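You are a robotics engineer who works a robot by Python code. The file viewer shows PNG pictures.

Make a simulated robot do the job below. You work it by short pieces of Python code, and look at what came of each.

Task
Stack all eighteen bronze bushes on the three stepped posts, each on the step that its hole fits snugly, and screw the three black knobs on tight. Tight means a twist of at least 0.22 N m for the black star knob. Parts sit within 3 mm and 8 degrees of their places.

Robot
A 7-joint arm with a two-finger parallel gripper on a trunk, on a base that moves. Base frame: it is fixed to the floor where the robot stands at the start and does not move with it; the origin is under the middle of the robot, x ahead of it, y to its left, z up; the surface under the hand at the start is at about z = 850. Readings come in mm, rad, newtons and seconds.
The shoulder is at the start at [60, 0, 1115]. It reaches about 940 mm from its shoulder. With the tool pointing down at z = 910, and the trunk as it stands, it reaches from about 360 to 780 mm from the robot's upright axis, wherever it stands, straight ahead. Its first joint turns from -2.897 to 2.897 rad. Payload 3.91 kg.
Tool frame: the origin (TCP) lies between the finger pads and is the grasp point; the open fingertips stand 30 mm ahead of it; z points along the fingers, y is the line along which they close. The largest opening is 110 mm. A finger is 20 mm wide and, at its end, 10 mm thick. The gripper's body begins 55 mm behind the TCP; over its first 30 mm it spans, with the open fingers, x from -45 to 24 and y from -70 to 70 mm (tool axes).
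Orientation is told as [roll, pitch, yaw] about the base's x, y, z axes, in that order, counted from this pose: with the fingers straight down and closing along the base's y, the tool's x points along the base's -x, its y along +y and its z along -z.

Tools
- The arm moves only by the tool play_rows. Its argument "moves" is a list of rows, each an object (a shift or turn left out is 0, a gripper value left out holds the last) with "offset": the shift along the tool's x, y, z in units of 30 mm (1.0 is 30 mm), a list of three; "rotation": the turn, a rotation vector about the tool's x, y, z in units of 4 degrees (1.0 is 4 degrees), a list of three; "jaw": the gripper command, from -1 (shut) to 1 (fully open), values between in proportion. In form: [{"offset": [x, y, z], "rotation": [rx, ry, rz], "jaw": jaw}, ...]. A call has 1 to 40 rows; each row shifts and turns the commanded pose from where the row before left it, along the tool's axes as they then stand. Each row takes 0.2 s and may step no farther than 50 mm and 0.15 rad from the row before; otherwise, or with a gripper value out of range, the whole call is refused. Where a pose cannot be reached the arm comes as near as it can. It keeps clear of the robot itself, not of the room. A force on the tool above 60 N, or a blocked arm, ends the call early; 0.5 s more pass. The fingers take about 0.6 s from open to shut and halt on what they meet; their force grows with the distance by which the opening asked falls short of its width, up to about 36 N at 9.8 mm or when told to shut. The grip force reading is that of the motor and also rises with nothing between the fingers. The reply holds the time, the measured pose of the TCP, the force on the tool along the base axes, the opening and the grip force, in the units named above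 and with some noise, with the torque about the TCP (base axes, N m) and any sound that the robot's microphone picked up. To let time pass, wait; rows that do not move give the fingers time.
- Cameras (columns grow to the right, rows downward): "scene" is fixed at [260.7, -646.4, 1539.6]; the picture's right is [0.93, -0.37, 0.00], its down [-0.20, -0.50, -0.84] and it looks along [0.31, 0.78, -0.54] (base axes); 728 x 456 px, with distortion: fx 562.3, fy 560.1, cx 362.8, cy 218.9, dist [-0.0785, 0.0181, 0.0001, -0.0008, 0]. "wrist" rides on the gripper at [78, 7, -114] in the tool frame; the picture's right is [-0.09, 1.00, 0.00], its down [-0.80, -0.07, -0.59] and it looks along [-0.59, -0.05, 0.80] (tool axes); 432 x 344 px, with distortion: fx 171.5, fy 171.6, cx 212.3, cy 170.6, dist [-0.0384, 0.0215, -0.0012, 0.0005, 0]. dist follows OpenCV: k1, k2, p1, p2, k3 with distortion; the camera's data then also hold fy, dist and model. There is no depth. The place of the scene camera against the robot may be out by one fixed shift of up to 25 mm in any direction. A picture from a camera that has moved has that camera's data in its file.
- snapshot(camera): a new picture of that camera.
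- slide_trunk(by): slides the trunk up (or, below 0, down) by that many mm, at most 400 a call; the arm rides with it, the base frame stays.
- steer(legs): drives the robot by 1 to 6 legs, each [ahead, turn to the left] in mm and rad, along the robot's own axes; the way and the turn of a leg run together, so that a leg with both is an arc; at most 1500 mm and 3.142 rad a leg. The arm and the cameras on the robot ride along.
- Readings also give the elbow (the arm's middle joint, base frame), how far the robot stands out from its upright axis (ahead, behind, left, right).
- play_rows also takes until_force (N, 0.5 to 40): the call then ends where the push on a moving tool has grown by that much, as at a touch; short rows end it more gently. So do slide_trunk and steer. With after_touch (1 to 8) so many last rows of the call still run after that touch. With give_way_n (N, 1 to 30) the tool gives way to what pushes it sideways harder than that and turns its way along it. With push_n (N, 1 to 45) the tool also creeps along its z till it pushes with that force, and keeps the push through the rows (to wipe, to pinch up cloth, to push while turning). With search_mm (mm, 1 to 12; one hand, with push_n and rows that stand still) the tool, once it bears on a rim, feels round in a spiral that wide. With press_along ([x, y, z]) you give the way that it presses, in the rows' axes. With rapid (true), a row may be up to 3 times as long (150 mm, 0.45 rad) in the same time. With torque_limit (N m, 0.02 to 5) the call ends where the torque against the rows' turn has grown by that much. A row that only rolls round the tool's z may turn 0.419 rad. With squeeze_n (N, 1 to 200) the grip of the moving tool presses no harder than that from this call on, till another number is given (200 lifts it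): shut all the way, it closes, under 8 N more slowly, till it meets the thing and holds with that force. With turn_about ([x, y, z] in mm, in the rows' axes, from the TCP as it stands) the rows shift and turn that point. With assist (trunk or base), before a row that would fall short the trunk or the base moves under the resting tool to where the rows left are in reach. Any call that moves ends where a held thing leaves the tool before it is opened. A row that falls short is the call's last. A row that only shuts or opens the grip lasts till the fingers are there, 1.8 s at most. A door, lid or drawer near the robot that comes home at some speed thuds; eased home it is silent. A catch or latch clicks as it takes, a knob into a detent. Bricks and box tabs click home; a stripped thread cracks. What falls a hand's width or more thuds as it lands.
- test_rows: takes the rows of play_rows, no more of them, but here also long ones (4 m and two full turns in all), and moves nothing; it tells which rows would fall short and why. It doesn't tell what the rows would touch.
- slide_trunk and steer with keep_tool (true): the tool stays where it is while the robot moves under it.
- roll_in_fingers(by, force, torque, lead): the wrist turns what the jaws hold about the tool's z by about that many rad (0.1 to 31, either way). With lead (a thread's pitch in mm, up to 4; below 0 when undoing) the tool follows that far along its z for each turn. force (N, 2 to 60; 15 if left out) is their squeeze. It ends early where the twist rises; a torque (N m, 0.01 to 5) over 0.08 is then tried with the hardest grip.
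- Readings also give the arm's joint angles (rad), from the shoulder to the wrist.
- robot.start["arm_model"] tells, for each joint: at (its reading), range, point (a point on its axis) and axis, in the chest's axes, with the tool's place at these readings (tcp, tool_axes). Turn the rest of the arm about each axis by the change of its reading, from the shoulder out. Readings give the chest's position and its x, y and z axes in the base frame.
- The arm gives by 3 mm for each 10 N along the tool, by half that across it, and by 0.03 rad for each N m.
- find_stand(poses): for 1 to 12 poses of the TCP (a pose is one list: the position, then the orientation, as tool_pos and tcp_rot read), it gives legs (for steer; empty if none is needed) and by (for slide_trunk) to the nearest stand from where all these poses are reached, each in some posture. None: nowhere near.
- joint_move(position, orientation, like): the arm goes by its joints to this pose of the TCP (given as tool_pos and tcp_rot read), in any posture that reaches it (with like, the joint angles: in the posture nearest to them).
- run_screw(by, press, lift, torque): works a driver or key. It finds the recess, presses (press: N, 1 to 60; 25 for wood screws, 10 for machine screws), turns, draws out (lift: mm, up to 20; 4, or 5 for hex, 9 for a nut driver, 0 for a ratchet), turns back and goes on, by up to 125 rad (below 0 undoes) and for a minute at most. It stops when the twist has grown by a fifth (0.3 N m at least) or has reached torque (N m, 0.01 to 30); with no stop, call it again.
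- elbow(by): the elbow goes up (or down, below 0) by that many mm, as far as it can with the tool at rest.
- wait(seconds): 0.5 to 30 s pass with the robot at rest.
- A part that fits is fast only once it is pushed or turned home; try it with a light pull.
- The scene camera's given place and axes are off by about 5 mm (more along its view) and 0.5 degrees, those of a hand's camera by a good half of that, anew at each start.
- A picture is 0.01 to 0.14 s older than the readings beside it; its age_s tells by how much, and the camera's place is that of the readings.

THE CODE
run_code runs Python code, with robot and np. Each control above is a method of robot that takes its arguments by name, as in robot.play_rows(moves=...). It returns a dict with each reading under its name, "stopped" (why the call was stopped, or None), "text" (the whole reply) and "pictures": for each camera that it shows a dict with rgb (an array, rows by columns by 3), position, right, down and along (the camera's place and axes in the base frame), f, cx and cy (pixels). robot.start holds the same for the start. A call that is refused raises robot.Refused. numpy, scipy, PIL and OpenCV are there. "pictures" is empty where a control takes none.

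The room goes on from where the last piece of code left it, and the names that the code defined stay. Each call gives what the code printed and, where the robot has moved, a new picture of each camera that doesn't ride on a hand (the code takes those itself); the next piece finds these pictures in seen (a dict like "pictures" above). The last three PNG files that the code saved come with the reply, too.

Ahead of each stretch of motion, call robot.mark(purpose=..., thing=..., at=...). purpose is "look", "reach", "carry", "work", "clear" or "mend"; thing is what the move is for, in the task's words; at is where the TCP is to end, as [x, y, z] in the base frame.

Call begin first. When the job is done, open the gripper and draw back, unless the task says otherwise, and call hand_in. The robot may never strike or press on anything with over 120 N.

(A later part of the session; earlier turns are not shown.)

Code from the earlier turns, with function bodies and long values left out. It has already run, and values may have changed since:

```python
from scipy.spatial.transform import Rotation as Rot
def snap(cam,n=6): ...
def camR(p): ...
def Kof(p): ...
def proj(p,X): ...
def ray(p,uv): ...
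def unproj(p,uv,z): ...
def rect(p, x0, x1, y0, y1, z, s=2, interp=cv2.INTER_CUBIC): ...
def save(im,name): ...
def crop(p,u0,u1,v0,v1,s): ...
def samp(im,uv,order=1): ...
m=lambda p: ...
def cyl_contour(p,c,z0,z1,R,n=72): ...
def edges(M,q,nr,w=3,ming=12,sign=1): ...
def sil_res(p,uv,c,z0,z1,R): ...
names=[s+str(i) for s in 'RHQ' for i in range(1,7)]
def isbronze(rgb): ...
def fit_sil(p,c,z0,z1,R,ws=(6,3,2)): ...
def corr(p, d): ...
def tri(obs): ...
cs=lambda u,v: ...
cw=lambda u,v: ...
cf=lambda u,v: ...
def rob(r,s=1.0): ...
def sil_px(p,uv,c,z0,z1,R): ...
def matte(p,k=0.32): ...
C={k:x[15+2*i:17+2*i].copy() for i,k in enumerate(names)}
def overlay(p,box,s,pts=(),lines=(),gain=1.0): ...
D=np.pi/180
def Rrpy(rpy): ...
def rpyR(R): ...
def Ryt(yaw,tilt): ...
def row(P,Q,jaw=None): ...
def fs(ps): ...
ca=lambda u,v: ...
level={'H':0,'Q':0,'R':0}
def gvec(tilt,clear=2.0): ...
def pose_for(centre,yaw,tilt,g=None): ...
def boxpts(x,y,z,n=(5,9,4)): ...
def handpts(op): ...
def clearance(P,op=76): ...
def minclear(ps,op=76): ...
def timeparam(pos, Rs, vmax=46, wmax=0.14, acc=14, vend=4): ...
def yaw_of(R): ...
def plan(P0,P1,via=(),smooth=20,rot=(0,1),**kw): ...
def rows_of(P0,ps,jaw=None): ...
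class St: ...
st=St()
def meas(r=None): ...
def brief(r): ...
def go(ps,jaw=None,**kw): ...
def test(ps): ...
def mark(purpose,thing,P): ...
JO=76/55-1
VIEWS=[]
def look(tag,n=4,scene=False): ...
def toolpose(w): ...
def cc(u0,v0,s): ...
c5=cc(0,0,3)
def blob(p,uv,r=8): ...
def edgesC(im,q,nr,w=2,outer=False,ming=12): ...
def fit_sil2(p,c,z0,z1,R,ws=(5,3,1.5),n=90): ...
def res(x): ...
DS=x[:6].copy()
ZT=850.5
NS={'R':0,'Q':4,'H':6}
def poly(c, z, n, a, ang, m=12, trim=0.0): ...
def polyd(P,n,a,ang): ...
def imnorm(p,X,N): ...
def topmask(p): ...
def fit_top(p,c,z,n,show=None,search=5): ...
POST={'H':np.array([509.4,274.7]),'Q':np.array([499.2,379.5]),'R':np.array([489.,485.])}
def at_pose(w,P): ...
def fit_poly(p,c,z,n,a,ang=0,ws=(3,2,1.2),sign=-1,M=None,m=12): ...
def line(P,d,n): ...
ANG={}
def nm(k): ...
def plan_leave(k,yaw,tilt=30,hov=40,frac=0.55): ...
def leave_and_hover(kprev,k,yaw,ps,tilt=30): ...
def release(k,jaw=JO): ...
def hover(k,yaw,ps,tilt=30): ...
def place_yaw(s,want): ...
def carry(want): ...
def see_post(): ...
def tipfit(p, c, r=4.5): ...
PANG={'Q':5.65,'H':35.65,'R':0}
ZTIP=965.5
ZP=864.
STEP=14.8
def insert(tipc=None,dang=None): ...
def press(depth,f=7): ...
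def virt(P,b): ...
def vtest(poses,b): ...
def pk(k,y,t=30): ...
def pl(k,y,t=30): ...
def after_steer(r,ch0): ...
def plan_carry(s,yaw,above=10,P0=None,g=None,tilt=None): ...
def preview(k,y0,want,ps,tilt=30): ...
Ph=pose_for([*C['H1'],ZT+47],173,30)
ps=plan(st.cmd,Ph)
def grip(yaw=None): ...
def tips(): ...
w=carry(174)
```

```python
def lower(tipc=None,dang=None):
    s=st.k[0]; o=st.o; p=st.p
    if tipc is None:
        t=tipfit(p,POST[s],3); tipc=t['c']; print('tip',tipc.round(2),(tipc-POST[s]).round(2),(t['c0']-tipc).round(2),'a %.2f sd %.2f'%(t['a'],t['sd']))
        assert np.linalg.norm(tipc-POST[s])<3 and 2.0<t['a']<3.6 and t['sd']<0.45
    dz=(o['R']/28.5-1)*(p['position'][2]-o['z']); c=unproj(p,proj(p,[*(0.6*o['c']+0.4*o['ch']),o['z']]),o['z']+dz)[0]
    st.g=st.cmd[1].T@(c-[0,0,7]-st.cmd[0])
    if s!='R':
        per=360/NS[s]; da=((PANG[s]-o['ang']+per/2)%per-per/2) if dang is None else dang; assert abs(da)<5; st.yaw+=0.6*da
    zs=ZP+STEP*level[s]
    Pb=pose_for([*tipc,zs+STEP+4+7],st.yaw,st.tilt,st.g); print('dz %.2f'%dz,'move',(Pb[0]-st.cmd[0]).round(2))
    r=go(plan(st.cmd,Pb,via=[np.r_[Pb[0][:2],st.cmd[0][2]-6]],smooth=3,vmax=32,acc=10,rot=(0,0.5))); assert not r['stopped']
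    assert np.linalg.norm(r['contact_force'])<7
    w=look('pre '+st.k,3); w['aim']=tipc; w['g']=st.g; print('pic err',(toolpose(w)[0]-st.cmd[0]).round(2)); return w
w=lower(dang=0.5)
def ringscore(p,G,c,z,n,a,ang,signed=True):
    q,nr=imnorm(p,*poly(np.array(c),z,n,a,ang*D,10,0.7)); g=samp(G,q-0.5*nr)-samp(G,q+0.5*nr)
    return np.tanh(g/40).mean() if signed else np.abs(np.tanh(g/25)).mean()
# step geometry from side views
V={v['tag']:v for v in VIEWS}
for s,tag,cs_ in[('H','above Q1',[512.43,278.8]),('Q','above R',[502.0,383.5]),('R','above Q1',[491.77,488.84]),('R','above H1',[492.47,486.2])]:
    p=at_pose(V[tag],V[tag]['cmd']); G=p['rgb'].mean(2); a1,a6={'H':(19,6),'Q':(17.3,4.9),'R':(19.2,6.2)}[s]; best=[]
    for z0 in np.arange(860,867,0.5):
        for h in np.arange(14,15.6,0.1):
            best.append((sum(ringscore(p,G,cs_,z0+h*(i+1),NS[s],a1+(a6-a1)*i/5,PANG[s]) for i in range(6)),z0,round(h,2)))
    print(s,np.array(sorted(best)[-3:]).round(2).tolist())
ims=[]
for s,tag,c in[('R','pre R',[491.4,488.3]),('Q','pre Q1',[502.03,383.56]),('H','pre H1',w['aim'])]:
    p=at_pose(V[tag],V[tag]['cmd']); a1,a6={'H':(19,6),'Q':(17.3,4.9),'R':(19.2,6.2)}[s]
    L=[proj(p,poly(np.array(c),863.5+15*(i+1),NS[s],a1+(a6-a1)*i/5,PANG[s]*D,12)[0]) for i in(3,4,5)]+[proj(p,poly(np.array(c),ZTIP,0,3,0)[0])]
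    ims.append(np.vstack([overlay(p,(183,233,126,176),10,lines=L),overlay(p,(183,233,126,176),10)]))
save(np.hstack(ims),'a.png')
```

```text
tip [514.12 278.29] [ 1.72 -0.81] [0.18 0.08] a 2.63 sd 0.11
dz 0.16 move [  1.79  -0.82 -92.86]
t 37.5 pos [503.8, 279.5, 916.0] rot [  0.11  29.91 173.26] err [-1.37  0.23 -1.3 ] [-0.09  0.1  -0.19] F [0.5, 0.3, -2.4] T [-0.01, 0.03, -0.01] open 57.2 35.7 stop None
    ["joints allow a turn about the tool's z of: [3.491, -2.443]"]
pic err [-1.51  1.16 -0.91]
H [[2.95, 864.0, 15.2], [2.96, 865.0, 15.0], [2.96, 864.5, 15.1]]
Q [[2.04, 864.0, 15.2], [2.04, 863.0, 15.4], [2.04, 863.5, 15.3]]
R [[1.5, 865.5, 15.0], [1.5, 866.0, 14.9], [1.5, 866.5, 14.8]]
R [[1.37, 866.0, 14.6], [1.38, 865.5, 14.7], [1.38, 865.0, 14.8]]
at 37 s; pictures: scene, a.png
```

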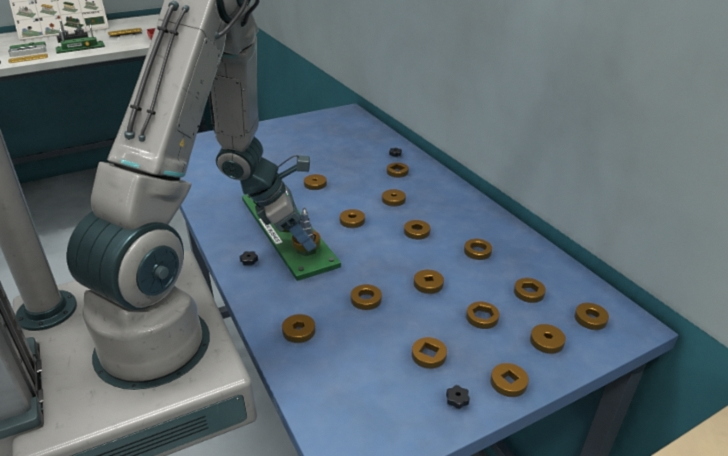

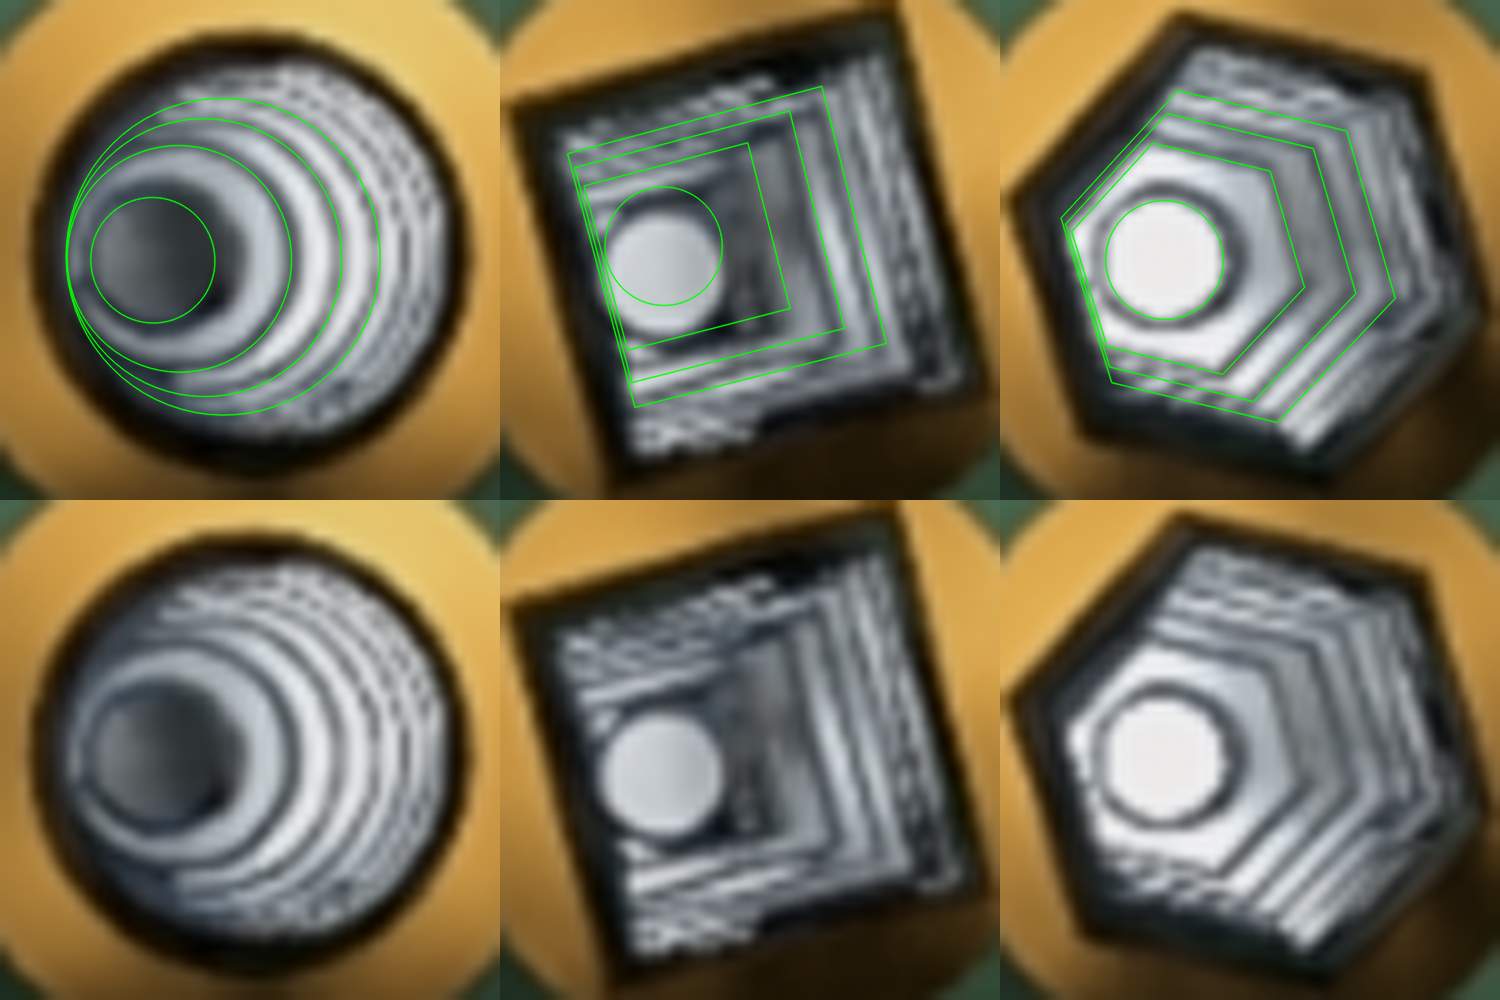

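```python
STEP=15.; ZTIP=966.
AP={'H':(19,6),'Q':(17.3,4.9),'R':(19.2,6.0)}
def postfit(w,s):
    p=at_pose(w,w['cmd']); G=p['rgb'][...,2]; c=np.array(w['aim']); a1,a6=AP[s]
    XS=[poly(c,ZP+15*(i+1),NS[s],a1+(a6-a1)*i/5,PANG[s]*D,10,0.7) for i in range(max(3,min(level[s]+1,5)),6)]+[poly(c,ZTIP,0,3,0,10)]
    X=np.vstack([a for a,b in XS]); N=np.vstack([b for a,b in XS]); q,nr=imnorm(p,X,N)
    Jx=proj(p,X+[1,0,0])-q; Jy=proj(p,X+[0,1,0])-q
    d=np.stack(np.meshgrid(*[np.arange(-2,2.01,0.1)]*2),-1).reshape(-1,2)
    Q=q+d[:,0,None,None]*Jx+d[:,1,None,None]*Jy
    sc=np.tanh((samp(G,Q-0.5*nr)-samp(G,Q+0.5*nr))/40).mean(1); i=sc.argmax(); return d[i],sc[i]
for s,tag,c in[('R','pre R',[491.4,488.3]),('Q','pre Q1',[502.03,383.56])]:
    V[tag]['aim']=c; print(postfit(V[tag],s))
def press(depth=23,f=7,dxy=(0,0)):
    s=st.k[0]; zs=ZP+STEP*level[s]; Pb=(st.cmd[0]+[*dxy,0],st.cmd[1])
    ps=[(Pb[0]-[0,0,2],Pb[1])]; ps+=line(ps[0],[0,0,2-depth],int(np.ceil((depth-2)/4.6)))
    r=go(ps,until_force=f)
    w=look('seat '+st.k,3,scene=True); TP=toolpose(w); z=(meas()[0][2]+TP[0][2]+0.7)/2
    if r['stopped']: st.cmd=(np.r_[Pb[0][:2],z-0.3],Pb[1])
    zb=z+(Pb[1]@st.g)[2]-7; st.zb=zb; print('bottom z %.1f, expected %.1f'%(zb,zs))
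    p=at_pose(w,st.cmd); u,v=proj(p,st.cmd[0]+st.cmd[1]@st.g)
    save(np.hstack([overlay(p,(u-40,u+40,v-40,v+40),9)[:720],np.clip(crop(w['scene'],245,335,155,275,6)*1.3,0,255)]),'b.png')
    return abs(zb-zs)<3
def home(w):
    d,sc=postfit(w,st.k[0]); print('postfit',d.round(2),round(sc,2))
    return press(dxy=0.7*d if sc>0.2 else (0,0))
_brief=brief
def brief(r):
    m=meas(r)
    print('t',r['time'],'pos',r['tool_pos'],'err',(m[0]-st.cmd[0]).round(1),(Rot.from_matrix(m[1]@st.cmd[1].T).as_rotvec()/D).round(2),'F',r['contact_force'],'T',r['ft_torque'],'open',r['opening'],'stop',(r['stopped'] or '')[:70])
    known=('time','tool_pos','tcp_rot','contact_force','ft_torque','opening','gripper_force','joint','elbow','trunk travel','robot x','stands out','chest ','stopped in row')
    ex=[l for l in r['text'].split('\n') if not l.startswith(known)]
    if ex: print('   ',ex)
print(home(w))
def plan_leave(k,yaw,tilt=30,hov=40,frac=0.5):
    P0=st.cmd; Ph=pose_for([*C[k],ZT+7+hov],yaw,tilt)
    zs=max(ZTIP+31+22,P0[0][2]+45)
    d=Ph[0][:2]-P0[0][:2]; L=np.linalg.norm(d)
    via=[np.r_[P0[0][:2],zs],np.r_[P0[0][:2]+d*max(frac,min(0.85,130/L)),zs]]
    return plan(P0,Ph,via=via,smooth=14,rot=(min(0.3,(zs-15-P0[0][2])/(L+150)),1.0))
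level['H']=1
for y in(170,160,150): preview('R2',y,y,plan_leave('R2',y))
```

```text
(array([0.8, 0. ]), np.float32(0.41775745))
(array([-0.6,  1.1]), np.float32(0.3491399))
postfit [0.1 0.4] 0.62
t 39.4 pos [503.7, 280.7, 899.7] err [-1.5  1.1  5.4] [-0.09  0.1  -0.19] F [-1.6, -0.9, -2.1] T [0.01, -0.01, 0.03] open 57.2 stop stopped in row 6: the force on the tool changed by as much as was aske
bottom z 864.7, expected 864.0
True
R2 pick 170 place 170 clear (26.6, 196.4, 27.8, 29.3) every row is in reach
R2 pick 160 place 160 clear (26.6, 194.4, 27.8, 30.3) every row is in reach
R2 pick 150 place 150 clear (26.6, 196.8, 27.8, 33.7) every row is in reach
at 39 s; pictures: scene, b.png
```

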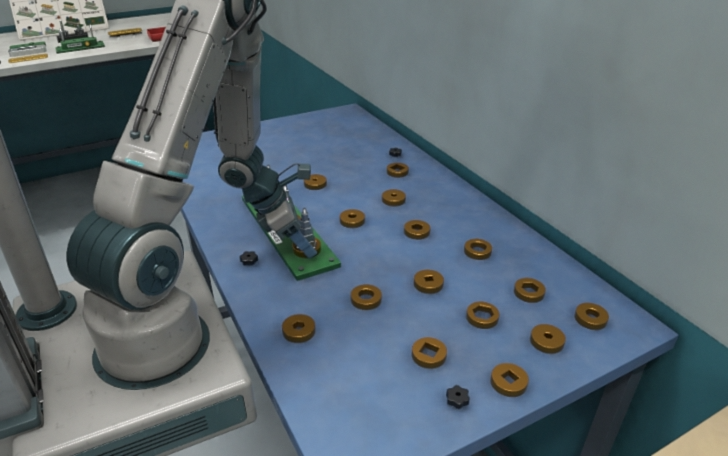

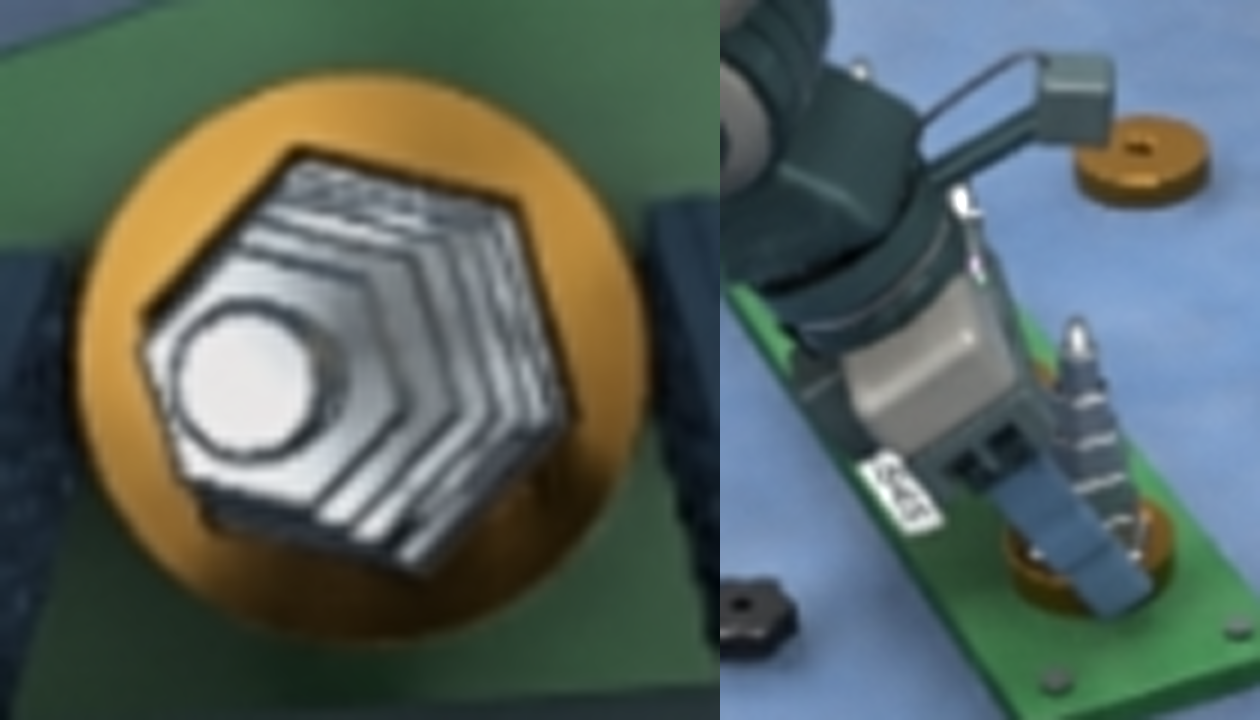

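```python
st.cmd=(st.cmd[0]+[-1.3,0.4,0],Rot.from_rotvec(np.array([-0.08,0,-0.15])*D).as_matrix()@st.cmd[1])
WID={'R':(39.8,5.2),'H':(39.6,5.2),'Q':(36.7,5.1)}
def cycle(k,y0,want,tilt=30):
    ps=plan_leave(k,y0,tilt); assert preview(k,y0,want,ps,tilt)
    release(st.k); hover(k,y0,ps,tilt)
    wd=2*st.o['a']*28.48/st.o['R']; ex=WID[k[0]][0]-WID[k[0]][1]*(int(k[1])-1); assert abs(wd-ex)<1.8,(wd,ex)
    assert level[k[0]]==int(k[1])-1
    yaw=y0
    if k[0]!='R':
        per=360/NS[k[0]]; da=(st.o['ang']-ANG[k]+per/2)%per-per/2
        if abs(da)>4: yaw=y0+da-np.sign(da)*2; print('yaw ->',yaw); assert test([pk(k,yaw,tilt)])=='every row is in reach'
    grip(yaw); carry(want); w=lower(); ok=home(w)
    if ok: level[k[0]]+=1
    print('SEATED' if ok else 'NOT SEATED',level); return ok
cycle('R2',165,170)
```

```text
R2 pick 165 place 170 clear (26.9, 195.2, 27.8, 29.3) every row is in reach
t 39.9 pos [503.5, 278.4, 899.9] err [-0.4 -1.6  1. ] [-0.01  0.1  -0.04] F [-0.4, 0.4, -0.8] T [0.0, 0.02, -0.03] open 76.2 stop 
    ['mean force: [0.14, -0.13, -0.55]']
t 43.2 pos [839.1, 162.9, 924.7] err [0.1 0.7 1.2] [ 0.14 -0.06  0.38] F [-0.2, -0.2, 0.1] T [0.0, 0.02, 0.02] open 76.2 stop 
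pic err [-1.29 -1.47  0.42] q [-0.047, 0.857, 0.248, 1.581, -1.11, 0.492, -1.67]
outer [849.26 157.78] R 28.49 sd 0.21 n 120 | hole [ 0.29 -0.14] width 34.26 ang 0.00 sd 0.19
shift [ 1.57 -2.08] dz by scale 0.10
t 45.6 pos [840.8, 161.0, 883.8] err [ 0.2  0.9 -0.4] [-0.02  0.1  -0.13] F [-0.7, -0.5, 0.6] T [0.01, 0.03, -0.01] open 57.5 stop 
outer [848.89 157.99] R 28.41 sd 0.17 n 115 | hole [ 0.66 -0.08] width 33.80 ang 0.00 sd 0.17
g [-5.87 -0.16 27.33] dz2 -0.62 rel -165.00
yaw 170.0 15 {'H': 98.2, 'Q': 46.2, 'R': 27.9, 'table': 13.9} {'H': 129.5, 'Q': 28.9, 'R': 9.5, 'table': 30.1} every row is in reach
t 49.1 pos [482.2, 490.7, 1012.6] err [-0.7  1.1  3. ] [-0.25  0.02 -0.15] F [-0.2, -0.2, -2.9] T [0.02, 0.03, 0.04] open 57.5 stop 
pic err [-1.16 -0.58  0.65] q [-0.78, 0.661, 0.469, 1.724, -1.004, 1.018, -1.066]
outer [491.42 488.22] R 28.51 sd 0.21 n 117 | hole [-0.02 -0.03] width 35.01 ang 0.00 sd 0.23
in-hand shift [ 0.02 -0.08]
tip [492.77 487.68] [ 1.37 -0.62] [-0.02 -0.02] a 2.73 sd 0.09
dz 0.03 move [  1.36  -0.53 -78.03]
t 50.5 pos [483.7, 489.3, 932.5] err [-0.6  0.2  0.9] [-0.25  0.02 -0.09] F [0.0, -0.5, -2.7] T [-0.03, -0.01, 0.02] open 57.5 stop 
pic err [-0.61  0.04 -1.49]
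postfit [-0.5  1.3] 0.34
t 51.7 pos [484.4, 489.0, 927.3] err [ 0.5 -1.  18.7] [-0.25  0.02 -0.09] F [-0.5, 0.1, -2.1] T [0.01, 0.03, 0.01] open 57.5 stop stopped in row 4: the force on the tool changed by as much as was aske
bottom z 893.0, expected 879.0
NOT SEATED {'H': 1, 'Q': 1, 'R': 1}
at 52 s; pictures: scene, a.png, b.png
```

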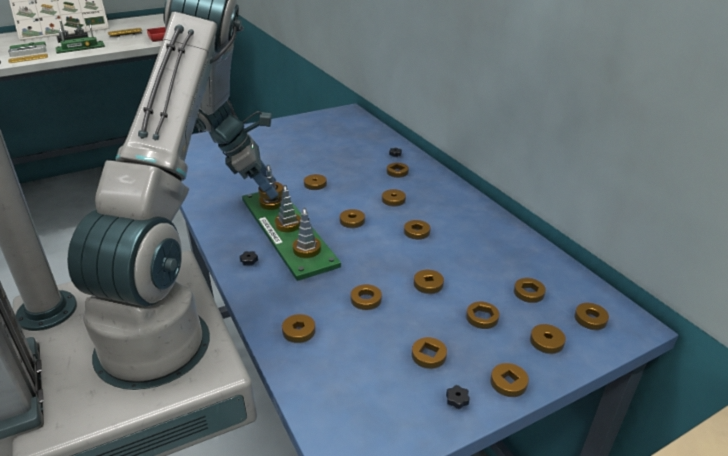

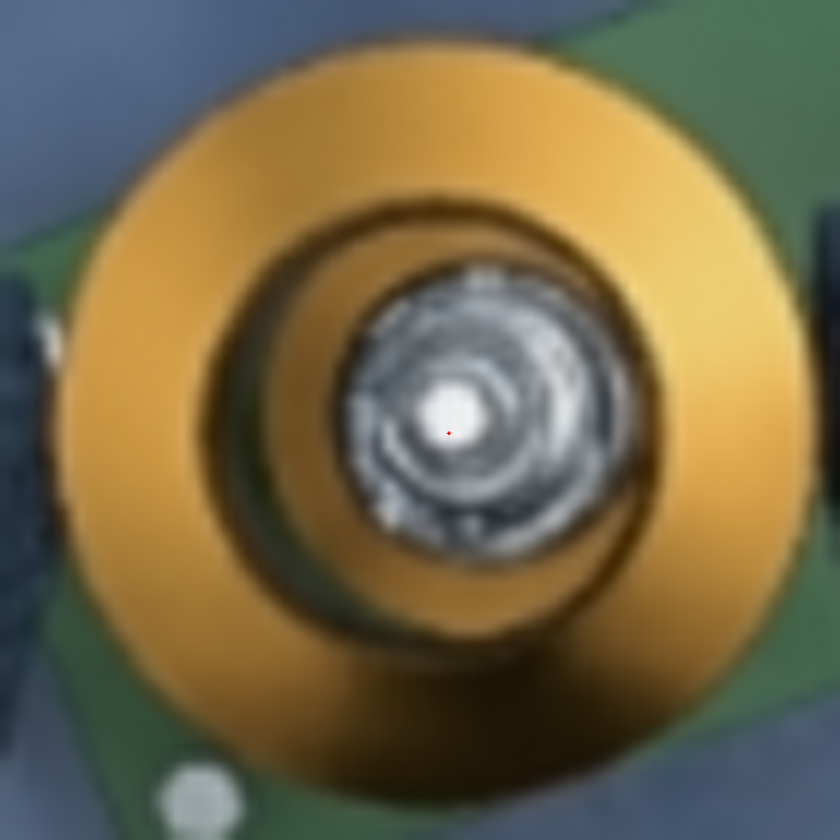

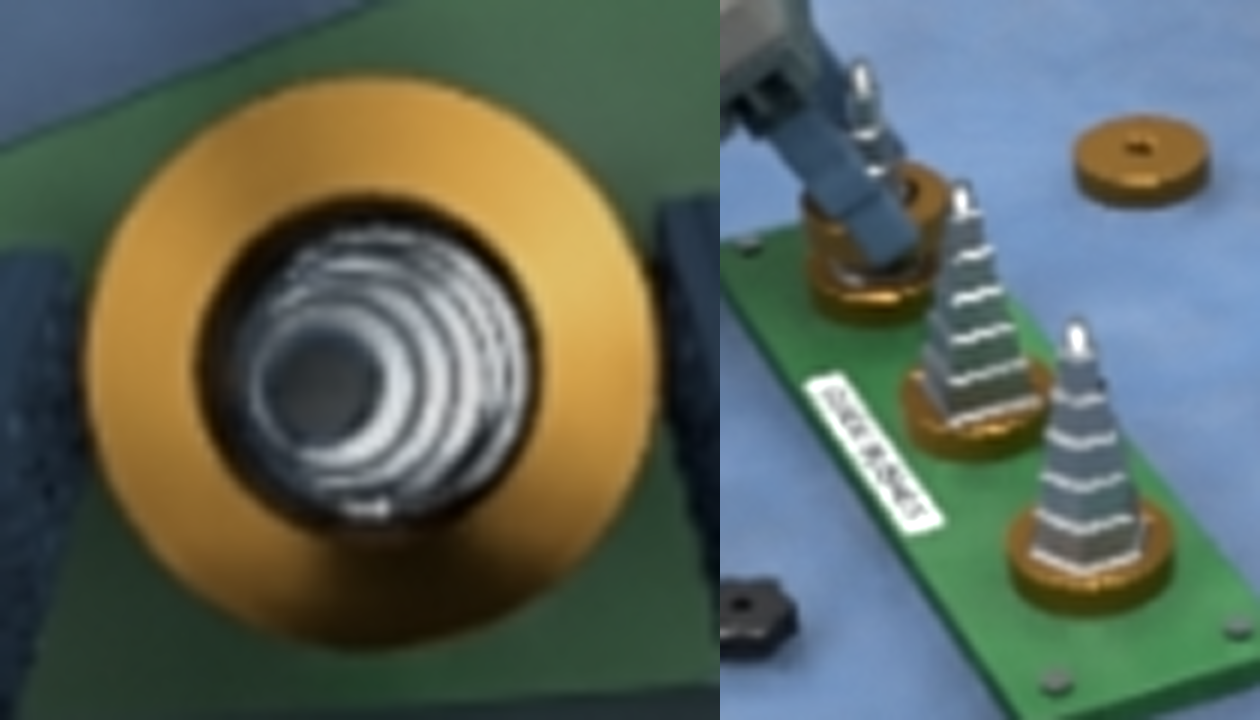

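```python
def postlines(p,s,c,idx=(3,4,5)):
    a1,a6=AP[s]
    return [proj(p,poly(np.array(c),ZP+15*(i+1),NS[s],a1+(a6-a1)*i/5,PANG[s]*D,12)[0]) for i in idx]+[proj(p,poly(np.array(c),ZTIP,0,3,0)[0])]
wp,ws=VIEWS[-2],VIEWS[-1]; ws['cmd']=st.cmd; ws['aim']=(st.cmd[0]+st.cmd[1]@st.g)[:2]
ims=[]
for w in(wp,ws):
    p=at_pose(w,w['cmd']); d,sc=postfit(w,'R'); cb=w['cmd'][0]+w['cmd'][1]@st.g; print(w['tag'],d,sc,cb); o=fit_top(p,cb,cb[2]+7,0,search=3)
    ims.append(np.vstack([overlay(p,(183,233,126,176),12,lines=postlines(p,'R',w['aim']+d)),overlay(p,(183,233,126,176),12,lines=postlines(p,'R',w['aim']))]))
save(np.hstack(ims),'a.png')
```

```text
pre R2 [-0.5  1.3] 0.33807224 [492.766 487.676 905.   ]
outer [492.79 487.68] R 28.53 sd 0.15 n 119 | hole [0.09 0.07] width 34.81 ang 0.00 sd 0.23
seat R2 [-0.9  0.7] 0.3551876 [492.416 488.586 899.706]
outer [492.45 488.6 ] R 28.52 sd 0.14 n 119 | hole [-0.08  0.05] width 34.92 ang 0.00 sd 0.08
at 52 s; pictures: a.png
```

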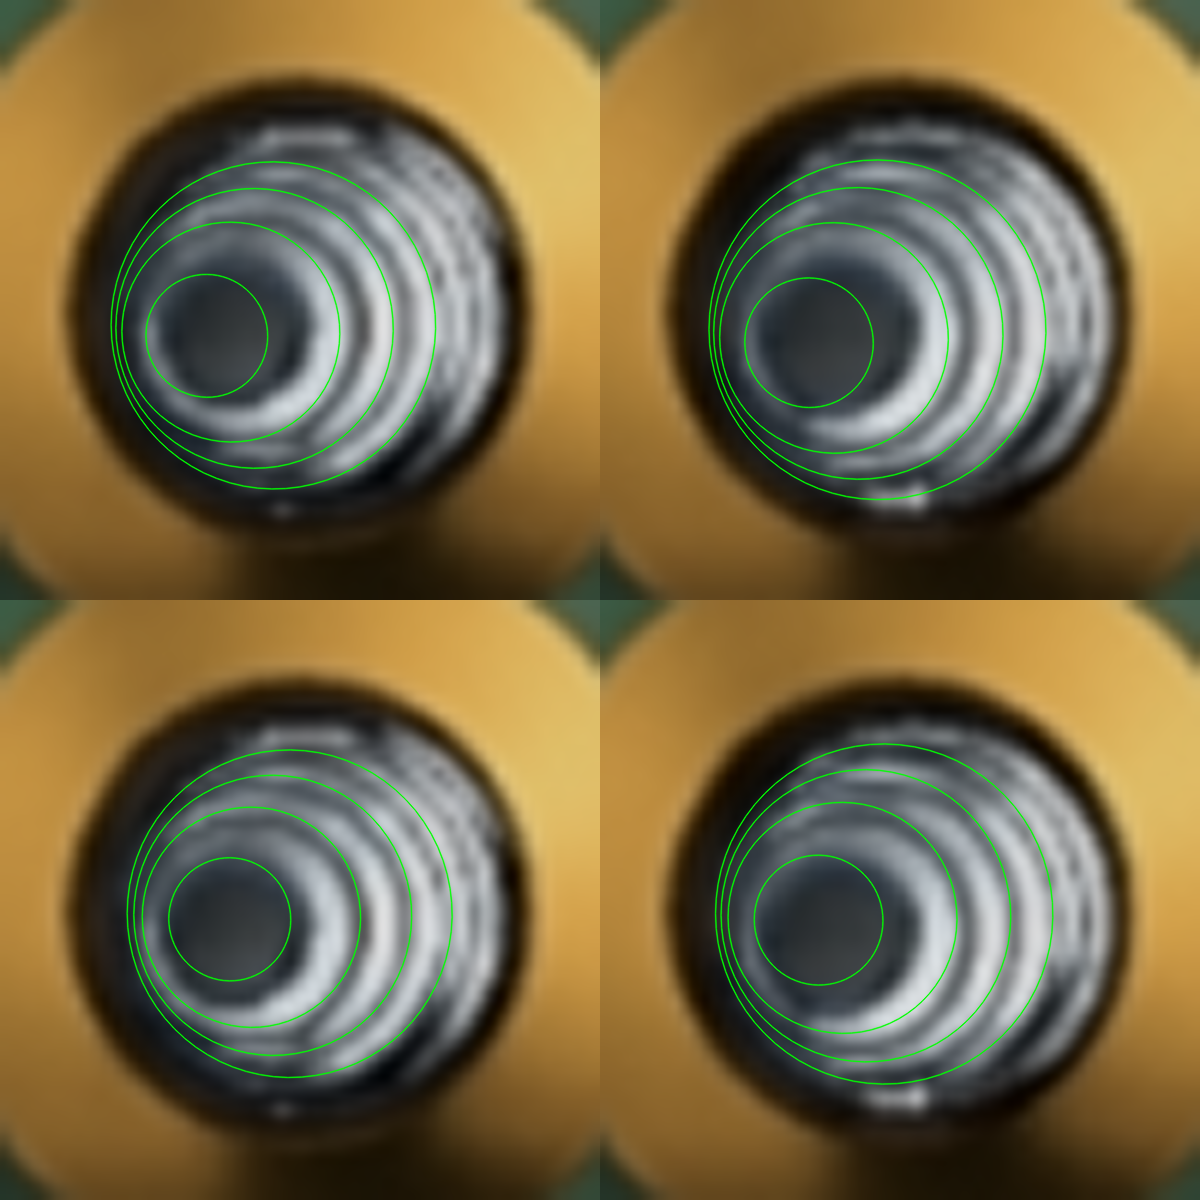

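```python
def postfit(w,s,ap=None,dz=0,lo=None,rng=2.0):
    p=at_pose(w,w['cmd']); G=np.log(p['rgb'][...,2]+15); c=np.array(w['aim']); a1,a6=ap or AP[s]
    lo=max(3,min(w['level'][s]+1,5)) if lo is None else lo
    XS=[poly(c,ZP+dz+15*(i+1),NS[s],a1+(a6-a1)*i/5,PANG[s]*D,10,0.7) for i in range(lo,6)]+[poly(c,ZTIP+dz,0,3,0,10),poly(c,ZTIP+dz-3,0,3.95,0,10)]
    X=np.vstack([a for a,b in XS]); N=np.vstack([b for a,b in XS]); q,nr=imnorm(p,X,N); wt=np.ones(len(X)); wt[-60:]=-0.7
    Jx=proj(p,X+[1,0,0])-q; Jy=proj(p,X+[0,1,0])-q
    d=np.stack(np.meshgrid(*[np.arange(-rng,rng+.01,0.1)]*2),-1).reshape(-1,2)
    Q=q+d[:,0,None,None]*Jx+d[:,1,None,None]*Jy
    sc=(wt*np.tanh((samp(G,Q-0.5*nr)-samp(G,Q+0.5*nr))/0.25)).mean(1); i=sc.argmax(); return d[i],float(sc[i])
V={v['tag']:v for v in VIEWS}
for s,tags in[('R',['pre R','pre R2','seat R2']),('Q',['pre Q1']),('H',['pre H1'])]:
    out=[]
    for da6 in np.arange(-1,0.41,0.2):
        for da1 in(-1,-0.5,0,0.5):
            f=[postfit(V[t],s,(AP[s][0]+da1+da6,AP[s][1]+da6)) for t in tags]; out.append((round(sum(a[1] for a in f),3),round(AP[s][0]+da1+da6,2),round(AP[s][1]+da6,2),[a[0].round(1).tolist() for a in f]))
    for o in sorted(out)[-3:]: print(s,o)
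```

```text
R (1.362, np.float64(18.8), np.float64(5.6), [[0.1, -0.1], [-0.6, 0.5], [-0.9, -0.1]])
R (1.369, np.float64(18.3), np.float64(5.6), [[0.1, -0.1], [-0.5, 0.4], [-0.9, -0.2]])
R (1.378, np.float64(18.0), np.float64(5.8), [[0.1, -0.1], [-0.5, 0.4], [-0.9, -0.2]])
Q (0.428, np.float64(16.5), np.float64(4.1), [[-1.4, 0.4]])
Q (0.433, np.float64(17.0), np.float64(4.1), [[-1.4, 0.4]])
Q (0.437, np.float64(16.8), np.float64(3.9), [[-1.4, 0.4]])
H (0.705, np.float64(18.6), np.float64(5.6), [[0.1, 0.2]])
H (0.718, np.float64(17.8), np.float64(5.8), [[0.1, 0.2]])
H (0.725, np.float64(18.3), np.float64(5.8), [[0.1, 0.2]])
at 52 s; pictures: none, as the robot has not moved
```

```python
AP={'H':(18.3,5.75),'Q':(16.7,4.15),'R':(18.3,5.7)}
def press(depth=23,f=7,dxy=(0,0),dz0=-2):
    s=st.k[0]; zs=ZP+STEP*level[s]; Pb=(st.cmd[0]+[*dxy,0],st.cmd[1])
    ps=[(Pb[0]+[0,0,dz0],Pb[1])]; ps+=line(ps[0],[0,0,-dz0-depth],int(np.ceil((depth+dz0)/4.6)))
    r=go(ps,until_force=f)
    w=look('seat '+st.k,3,scene=True); TP=toolpose(w); z=(meas()[0][2]+TP[0][2]+0.7)/2
    if r['stopped']: st.cmd=(np.r_[Pb[0][:2],z],Pb[1])
    w['cmd']=st.cmd; w['aim']=(st.cmd[0]+st.cmd[1]@st.g)[:2]
    zb=z+(Pb[1]@st.g)[2]-7; st.zb=zb; st.pf=postfit(w,s); print('bottom z %.1f, expected %.1f'%(zb,zs),'postfit',st.pf[0].round(1),round(st.pf[1],2))
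    p=at_pose(w,st.cmd); u,v=proj(p,st.cmd[0]+st.cmd[1]@st.g)
    save(np.hstack([overlay(p,(u-40,u+40,v-40,v+40),9,lines=postlines(p,s,w['aim']+st.pf[0],(5,)))[:720],np.clip(crop(w['scene'],245,335,155,275,6)*1.3,0,255)]),'b.png')
    return abs(zb-zs)<3
ok=press(18,dxy=(-1.0,-0.2),dz0=0.5); print(ok)
```

```text
t 53.7 pos [482.7, 490.0, 913.3] err [-0.2  0.2  5. ] [-0.19 -0.22 -0.09] F [0.4, -1.3, -2.1] T [-0.01, 0.0, 0.02] open 57.5 stop stopped in row 6: the force on the tool changed by as much as was aske
bottom z 880.0, expected 879.0 postfit [ 0.3 -0.4] 0.35
True
at 54 s; pictures: scene, b.png
```

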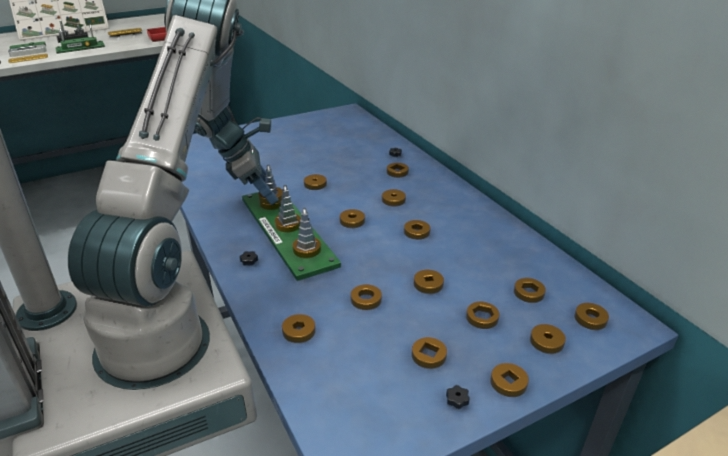

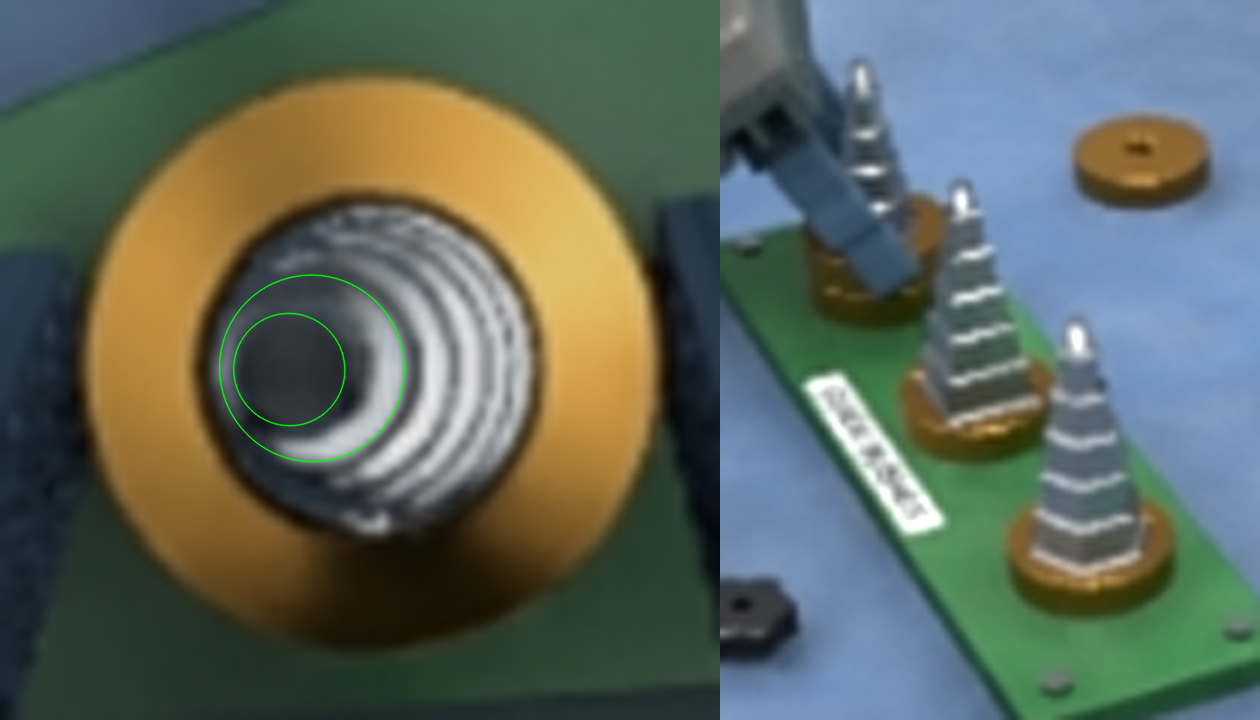

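```python
level['R']=2
for s,tag,pre in[('R','seat R','pre R'),('Q','seat Q1','pre Q1'),('H','seat H1','pre H1')]:
    w=dict(V[tag]); w['cmd']=(np.r_[V[pre]['cmd'][0][:2],w['meas'][0][2]],V[pre]['cmd'][1]); w['aim']=V[pre]['aim']; print(s,w['aim'],postfit(w,s))
p=at_pose(V['after drive'],V['after drive']['cmd']); X=unproj(p,[c5(383,10),c5(408,52),c5(448,33)],865); print(X,[np.arctan2(*(X[i+1]-X[i])[1::-1])/D%90 for i in(0,1)])
for y in(205,200,195,190): preview('Q2',y,180,plan_leave('Q2',y))
```

```text
R [491.4, 488.3] (array([0., 0.]), 0.38423779696847)
Q [502.03, 383.56] (array([-0.4, -0.4]), 0.37038101033773274)
H [514.124 278.29 ] (array([-0.5, -0.1]), 0.676838446856166)
[[843.229 560.983 865.   ]
 [822.51  549.89  865.   ]
 [829.887 527.321 865.   ]] [np.float64(28.16435925614735), np.float64(18.101685589399906)]
Q2 pick 205 place 186 clear (29.8, 199.6, 27.8, 23.3) every row is in reach
Q2 pick 200 place 181 clear (29.7, 196.9, 27.8, 20.6) every row is in reach
Q2 pick 195 place 176 clear (29.7, 195.2, 27.8, 18.9) would fall short: row 8 (row 8: the arm is stretched; short by 10.0 mm and 0.0 rad; another posture of the arm reaches the last pose; with assist the robot looks for a place from which the rows are in reach)
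Q2 pick 190 place 171 clear (29.7, 194.4, 27.8, 18.0) would fall short: row 7, 8, 9 (row 7: the arm is stretched; short by 9.0 mm and 0.0 rad; another posture of the arm reaches the last pose; with assist the robot looks for a place from which the rows are in reach)
at 54 s; pictures: scene
```

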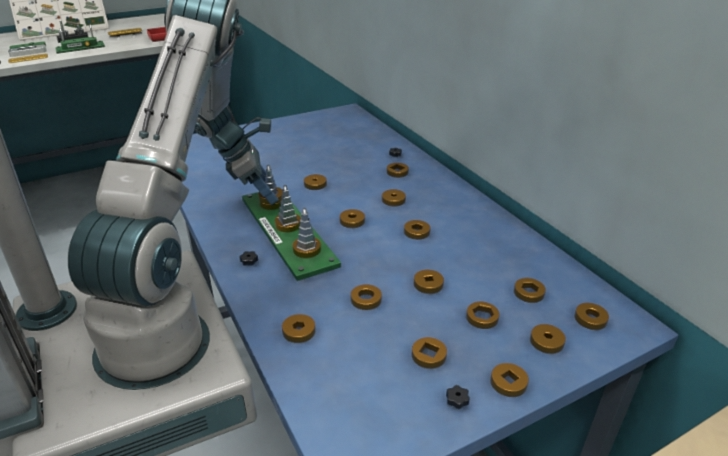

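```python
POST={'R':np.array([491.55,488.2]),'Q':np.array([501.9,383.4]),'H':np.array([512.35,278.8])}
def lower(dang=None,gain=0.3):
    s=st.k[0]; o=st.o; p=st.p; tipc=POST[s].copy()
    try:
        t=tipfit(p,POST[s],3); print('tip',(t['c']-POST[s]).round(2),'a %.2f sd %.2f'%(t['a'],t['sd'])); good=2.0<t['a']<3.6 and t['sd']<0.45
    except Exception: good=False
    assert good and np.linalg.norm(t['c']-POST[s])<2.2,'tip'
    tipc+=gain*(t['c']-POST[s])
    dz=(o['R']/28.5-1)*(p['position'][2]-o['z']); c=unproj(p,proj(p,[*(0.6*o['c']+0.4*o['ch']),o['z']]),o['z']+dz)[0]
    assert abs(dz)<2 and np.linalg.norm(o['c']-o['ch'])<0.6
    st.g=st.cmd[1].T@(c-[0,0,7]-st.cmd[0])
    if s!='R':
        per=360/NS[s]; da=((PANG[s]-o['ang']+per/2)%per-per/2) if dang is None else dang; assert abs(da)<5; st.yaw+=0.6*da
    zs=ZP+STEP*level[s]
    Pb=pose_for([*tipc,zs+STEP+4+7],st.yaw,st.tilt,st.g); print('dz %.2f'%dz,'move',(Pb[0]-st.cmd[0]).round(2))
    r=go(plan(st.cmd,Pb,via=[np.r_[Pb[0][:2],st.cmd[0][2]-6]],smooth=3,vmax=30,acc=8,vend=3,rot=(0,0.5))); assert not r['stopped']
    assert np.linalg.norm(r['contact_force'])<7
    w=look('pre '+st.k,3); w['aim']=tipc; w['g']=st.g; return w
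def home(w):
    s=st.k[0]; d,sc=postfit(w,s); print('postfit',d.round(2),round(sc,2))
    tgt=0.6*POST[s]+0.4*(w['aim']+d) if sc>0.2 else POST[s]
    ok=press(dxy=tgt-w['aim'])
    if not ok and st.zb>ZP+STEP*level[s]+11 and st.pf[1]>0.25 and 0.35<np.linalg.norm(st.pf[0])<1.8:
        ok=press(18,dxy=st.pf[0],dz0=0.5)
    if ok and st.pf[1]>0.25 and np.linalg.norm(st.pf[0])<1: POST[s]=0.5*POST[s]+0.5*(VIEWS[-1]['aim']+st.pf[0]); print('aim',POST[s].round(2))
    return ok
print(preview('Q2',212,185,plan_leave('Q2',212)))
cycle('Q2',207,185)
```

```text
Q2 pick 212 place 193 clear (29.7, 205.2, 27.8, 26.3) every row is in reach
True
Q2 pick 207 place 188 clear (29.7, 200.9, 27.8, 24.6) every row is in reach
t 54.9 pos [482.4, 489.7, 912.4] err [-0.5 -0.1 -1.2] [-0.19 -0.22 -0.2 ] F [0.2, -0.4, 0.8] T [0.01, 0.02, -0.01] open 75.4 stop 
    ['mean force: [0.06, -0.18, -0.08]']
t 58.3 pos [834.3, 543.2, 922.2] err [-0.2  1.3 -1.3] [-0.16  0.09  0.31] F [0.5, -0.5, 0.4] T [0.01, 0.01, -0.05] open 75.4 stop 
pic err [ 0.2  -0.8  -2.67] q [-0.489, 1.415, 0.681, 0.466, -0.942, 0.892, -2.625]
outer [843.79 545.77] R 28.69 sd 0.14 n 120 | hole [ 0.04 -0.05] width 31.82 ang 23.49 sd 0.20
shift [ 1.27 -0.2 ] dz by scale 1.46
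t 60.2 pos [834.7, 542.0, 883.6] err [-1.1  0.4 -0.6] [-0.1  -0.01  0.31] F [-0.4, 0.4, 0.4] T [0.09, 0.0, 0.0] open 57.2 stop 
outer [843.36 545.56] R 28.59 sd 0.15 n 119 | hole [ 0.63 -0.12] width 30.97 ang 23.32 sd 0.43
g [-5.42 -0.06 26.45] dz2 0.36 rel -183.68
yaw 189.3 13 {'R': 62.9, 'Q': 27.6, 'H': 61.7, 'table': 13.3} {'R': 24.2, 'Q': 9.5, 'H': 27.4, 'table': 29.1} every row is in reach
t 63.5 pos [492.7, 383.4, 1008.7] err [-0.8  1.4  0.1] [ 0.1  -0.01 -0.07] F [0.2, 0.0, -2.0] T [0.0, -0.01, 0.01] open 57.3 stop 
pic err [ 0.42 -0.53 -1.44] q [-0.578, 0.412, 0.463, 2.171, -1.234, 0.627, -1.175]
outer [501.87 383.25] R 28.03 sd 0.29 n 116 | hole [ 0.02 -0.15] width 31.58 ang 6.57 sd 0.13
in-hand shift [-0.03 -0.15]
tip [0.93 0.52] a 3.04 sd 0.13
Traceback (most recent call last):
  File "code38", line 29, in <module>
    cycle('Q2',207,185)
    ~~~~~^^^^^^^^^^^^^^
  File "code33", line 13, in cycle
    grip(yaw); carry(want); w=lower(); ok=home(w)
                              ~~~~~^^
  File "code38", line 11, in lower
    assert abs(dz)<2 and np.linalg.norm(o['c']-o['ch'])<0.6
           ^^^^^^^^^^^^^^^^^^^^^^^^^^^^^^^^^^^^^^^^^^^^^^^^
AssertionError
at 63 s; pictures: scene, a.png
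```

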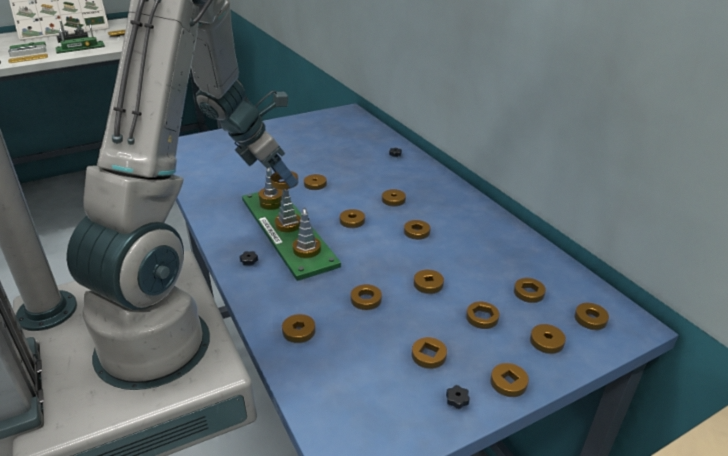

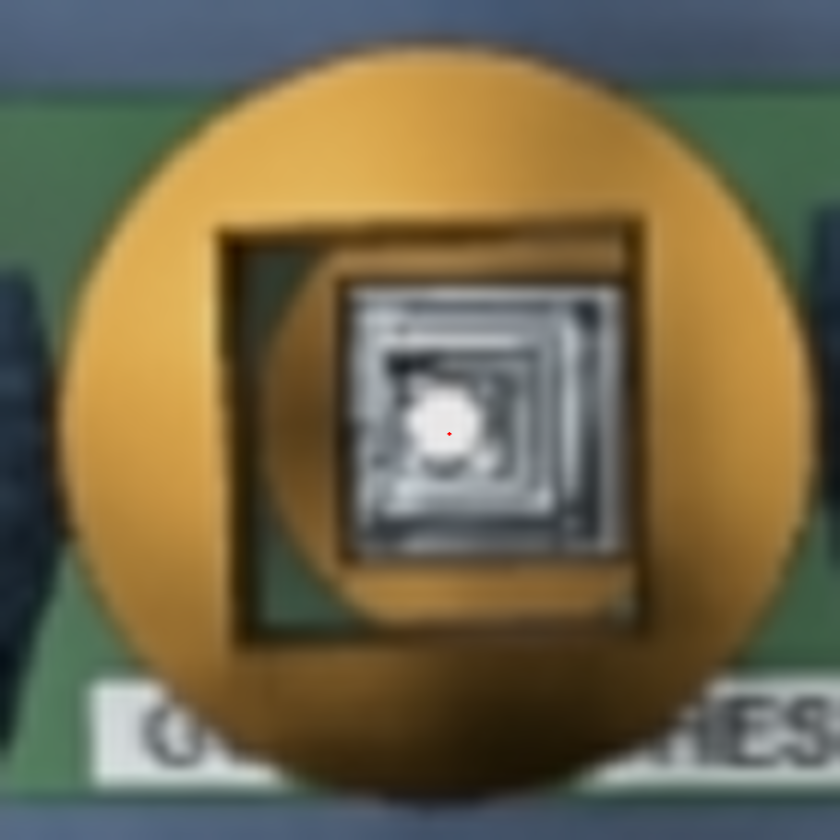

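```python
wg,wa=VIEWS[-2],VIEWS[-1]; ims=[]; E=[]
for w in(wg,wa):
    p=at_pose(w,w['cmd']); cb=w['cmd'][0]+w['cmd'][1]@st.g; o=fit_top(p,cb,cb[2]+7,4,search=3); E.append(o)
save(np.hstack([overlay(w,(168,248,110,190),9,pts=[E[0]['eo'],E[0]['eh']]) for w in(wg,wa)]),'a.png')
s_=snap('scene',6); ps_=corr(s_,DS); cb=st.cmd[0]+st.cmd[1]@st.g
save(np.hstack([overlay(ps_,(255,315,150,210),12,gain=1.4),overlay(ps_,(255,315,150,210),12,lines=[proj(ps_,poly(cb[:2]-[3,4],cb[2]+z,0,29,0)[0]) for z in(-8,7)],gain=1.4)]),'b.png')
```

```text
outer [843.37 545.54] R 28.52 sd 0.15 n 119 | hole [ 0.63 -0.12] width 30.90 ang 23.28 sd 0.42
outer [501.87 383.25] R 28.03 sd 0.29 n 116 | hole [ 0.02 -0.15] width 31.58 ang 6.57 sd 0.13
at 63 s; pictures: a.png, b.png
```

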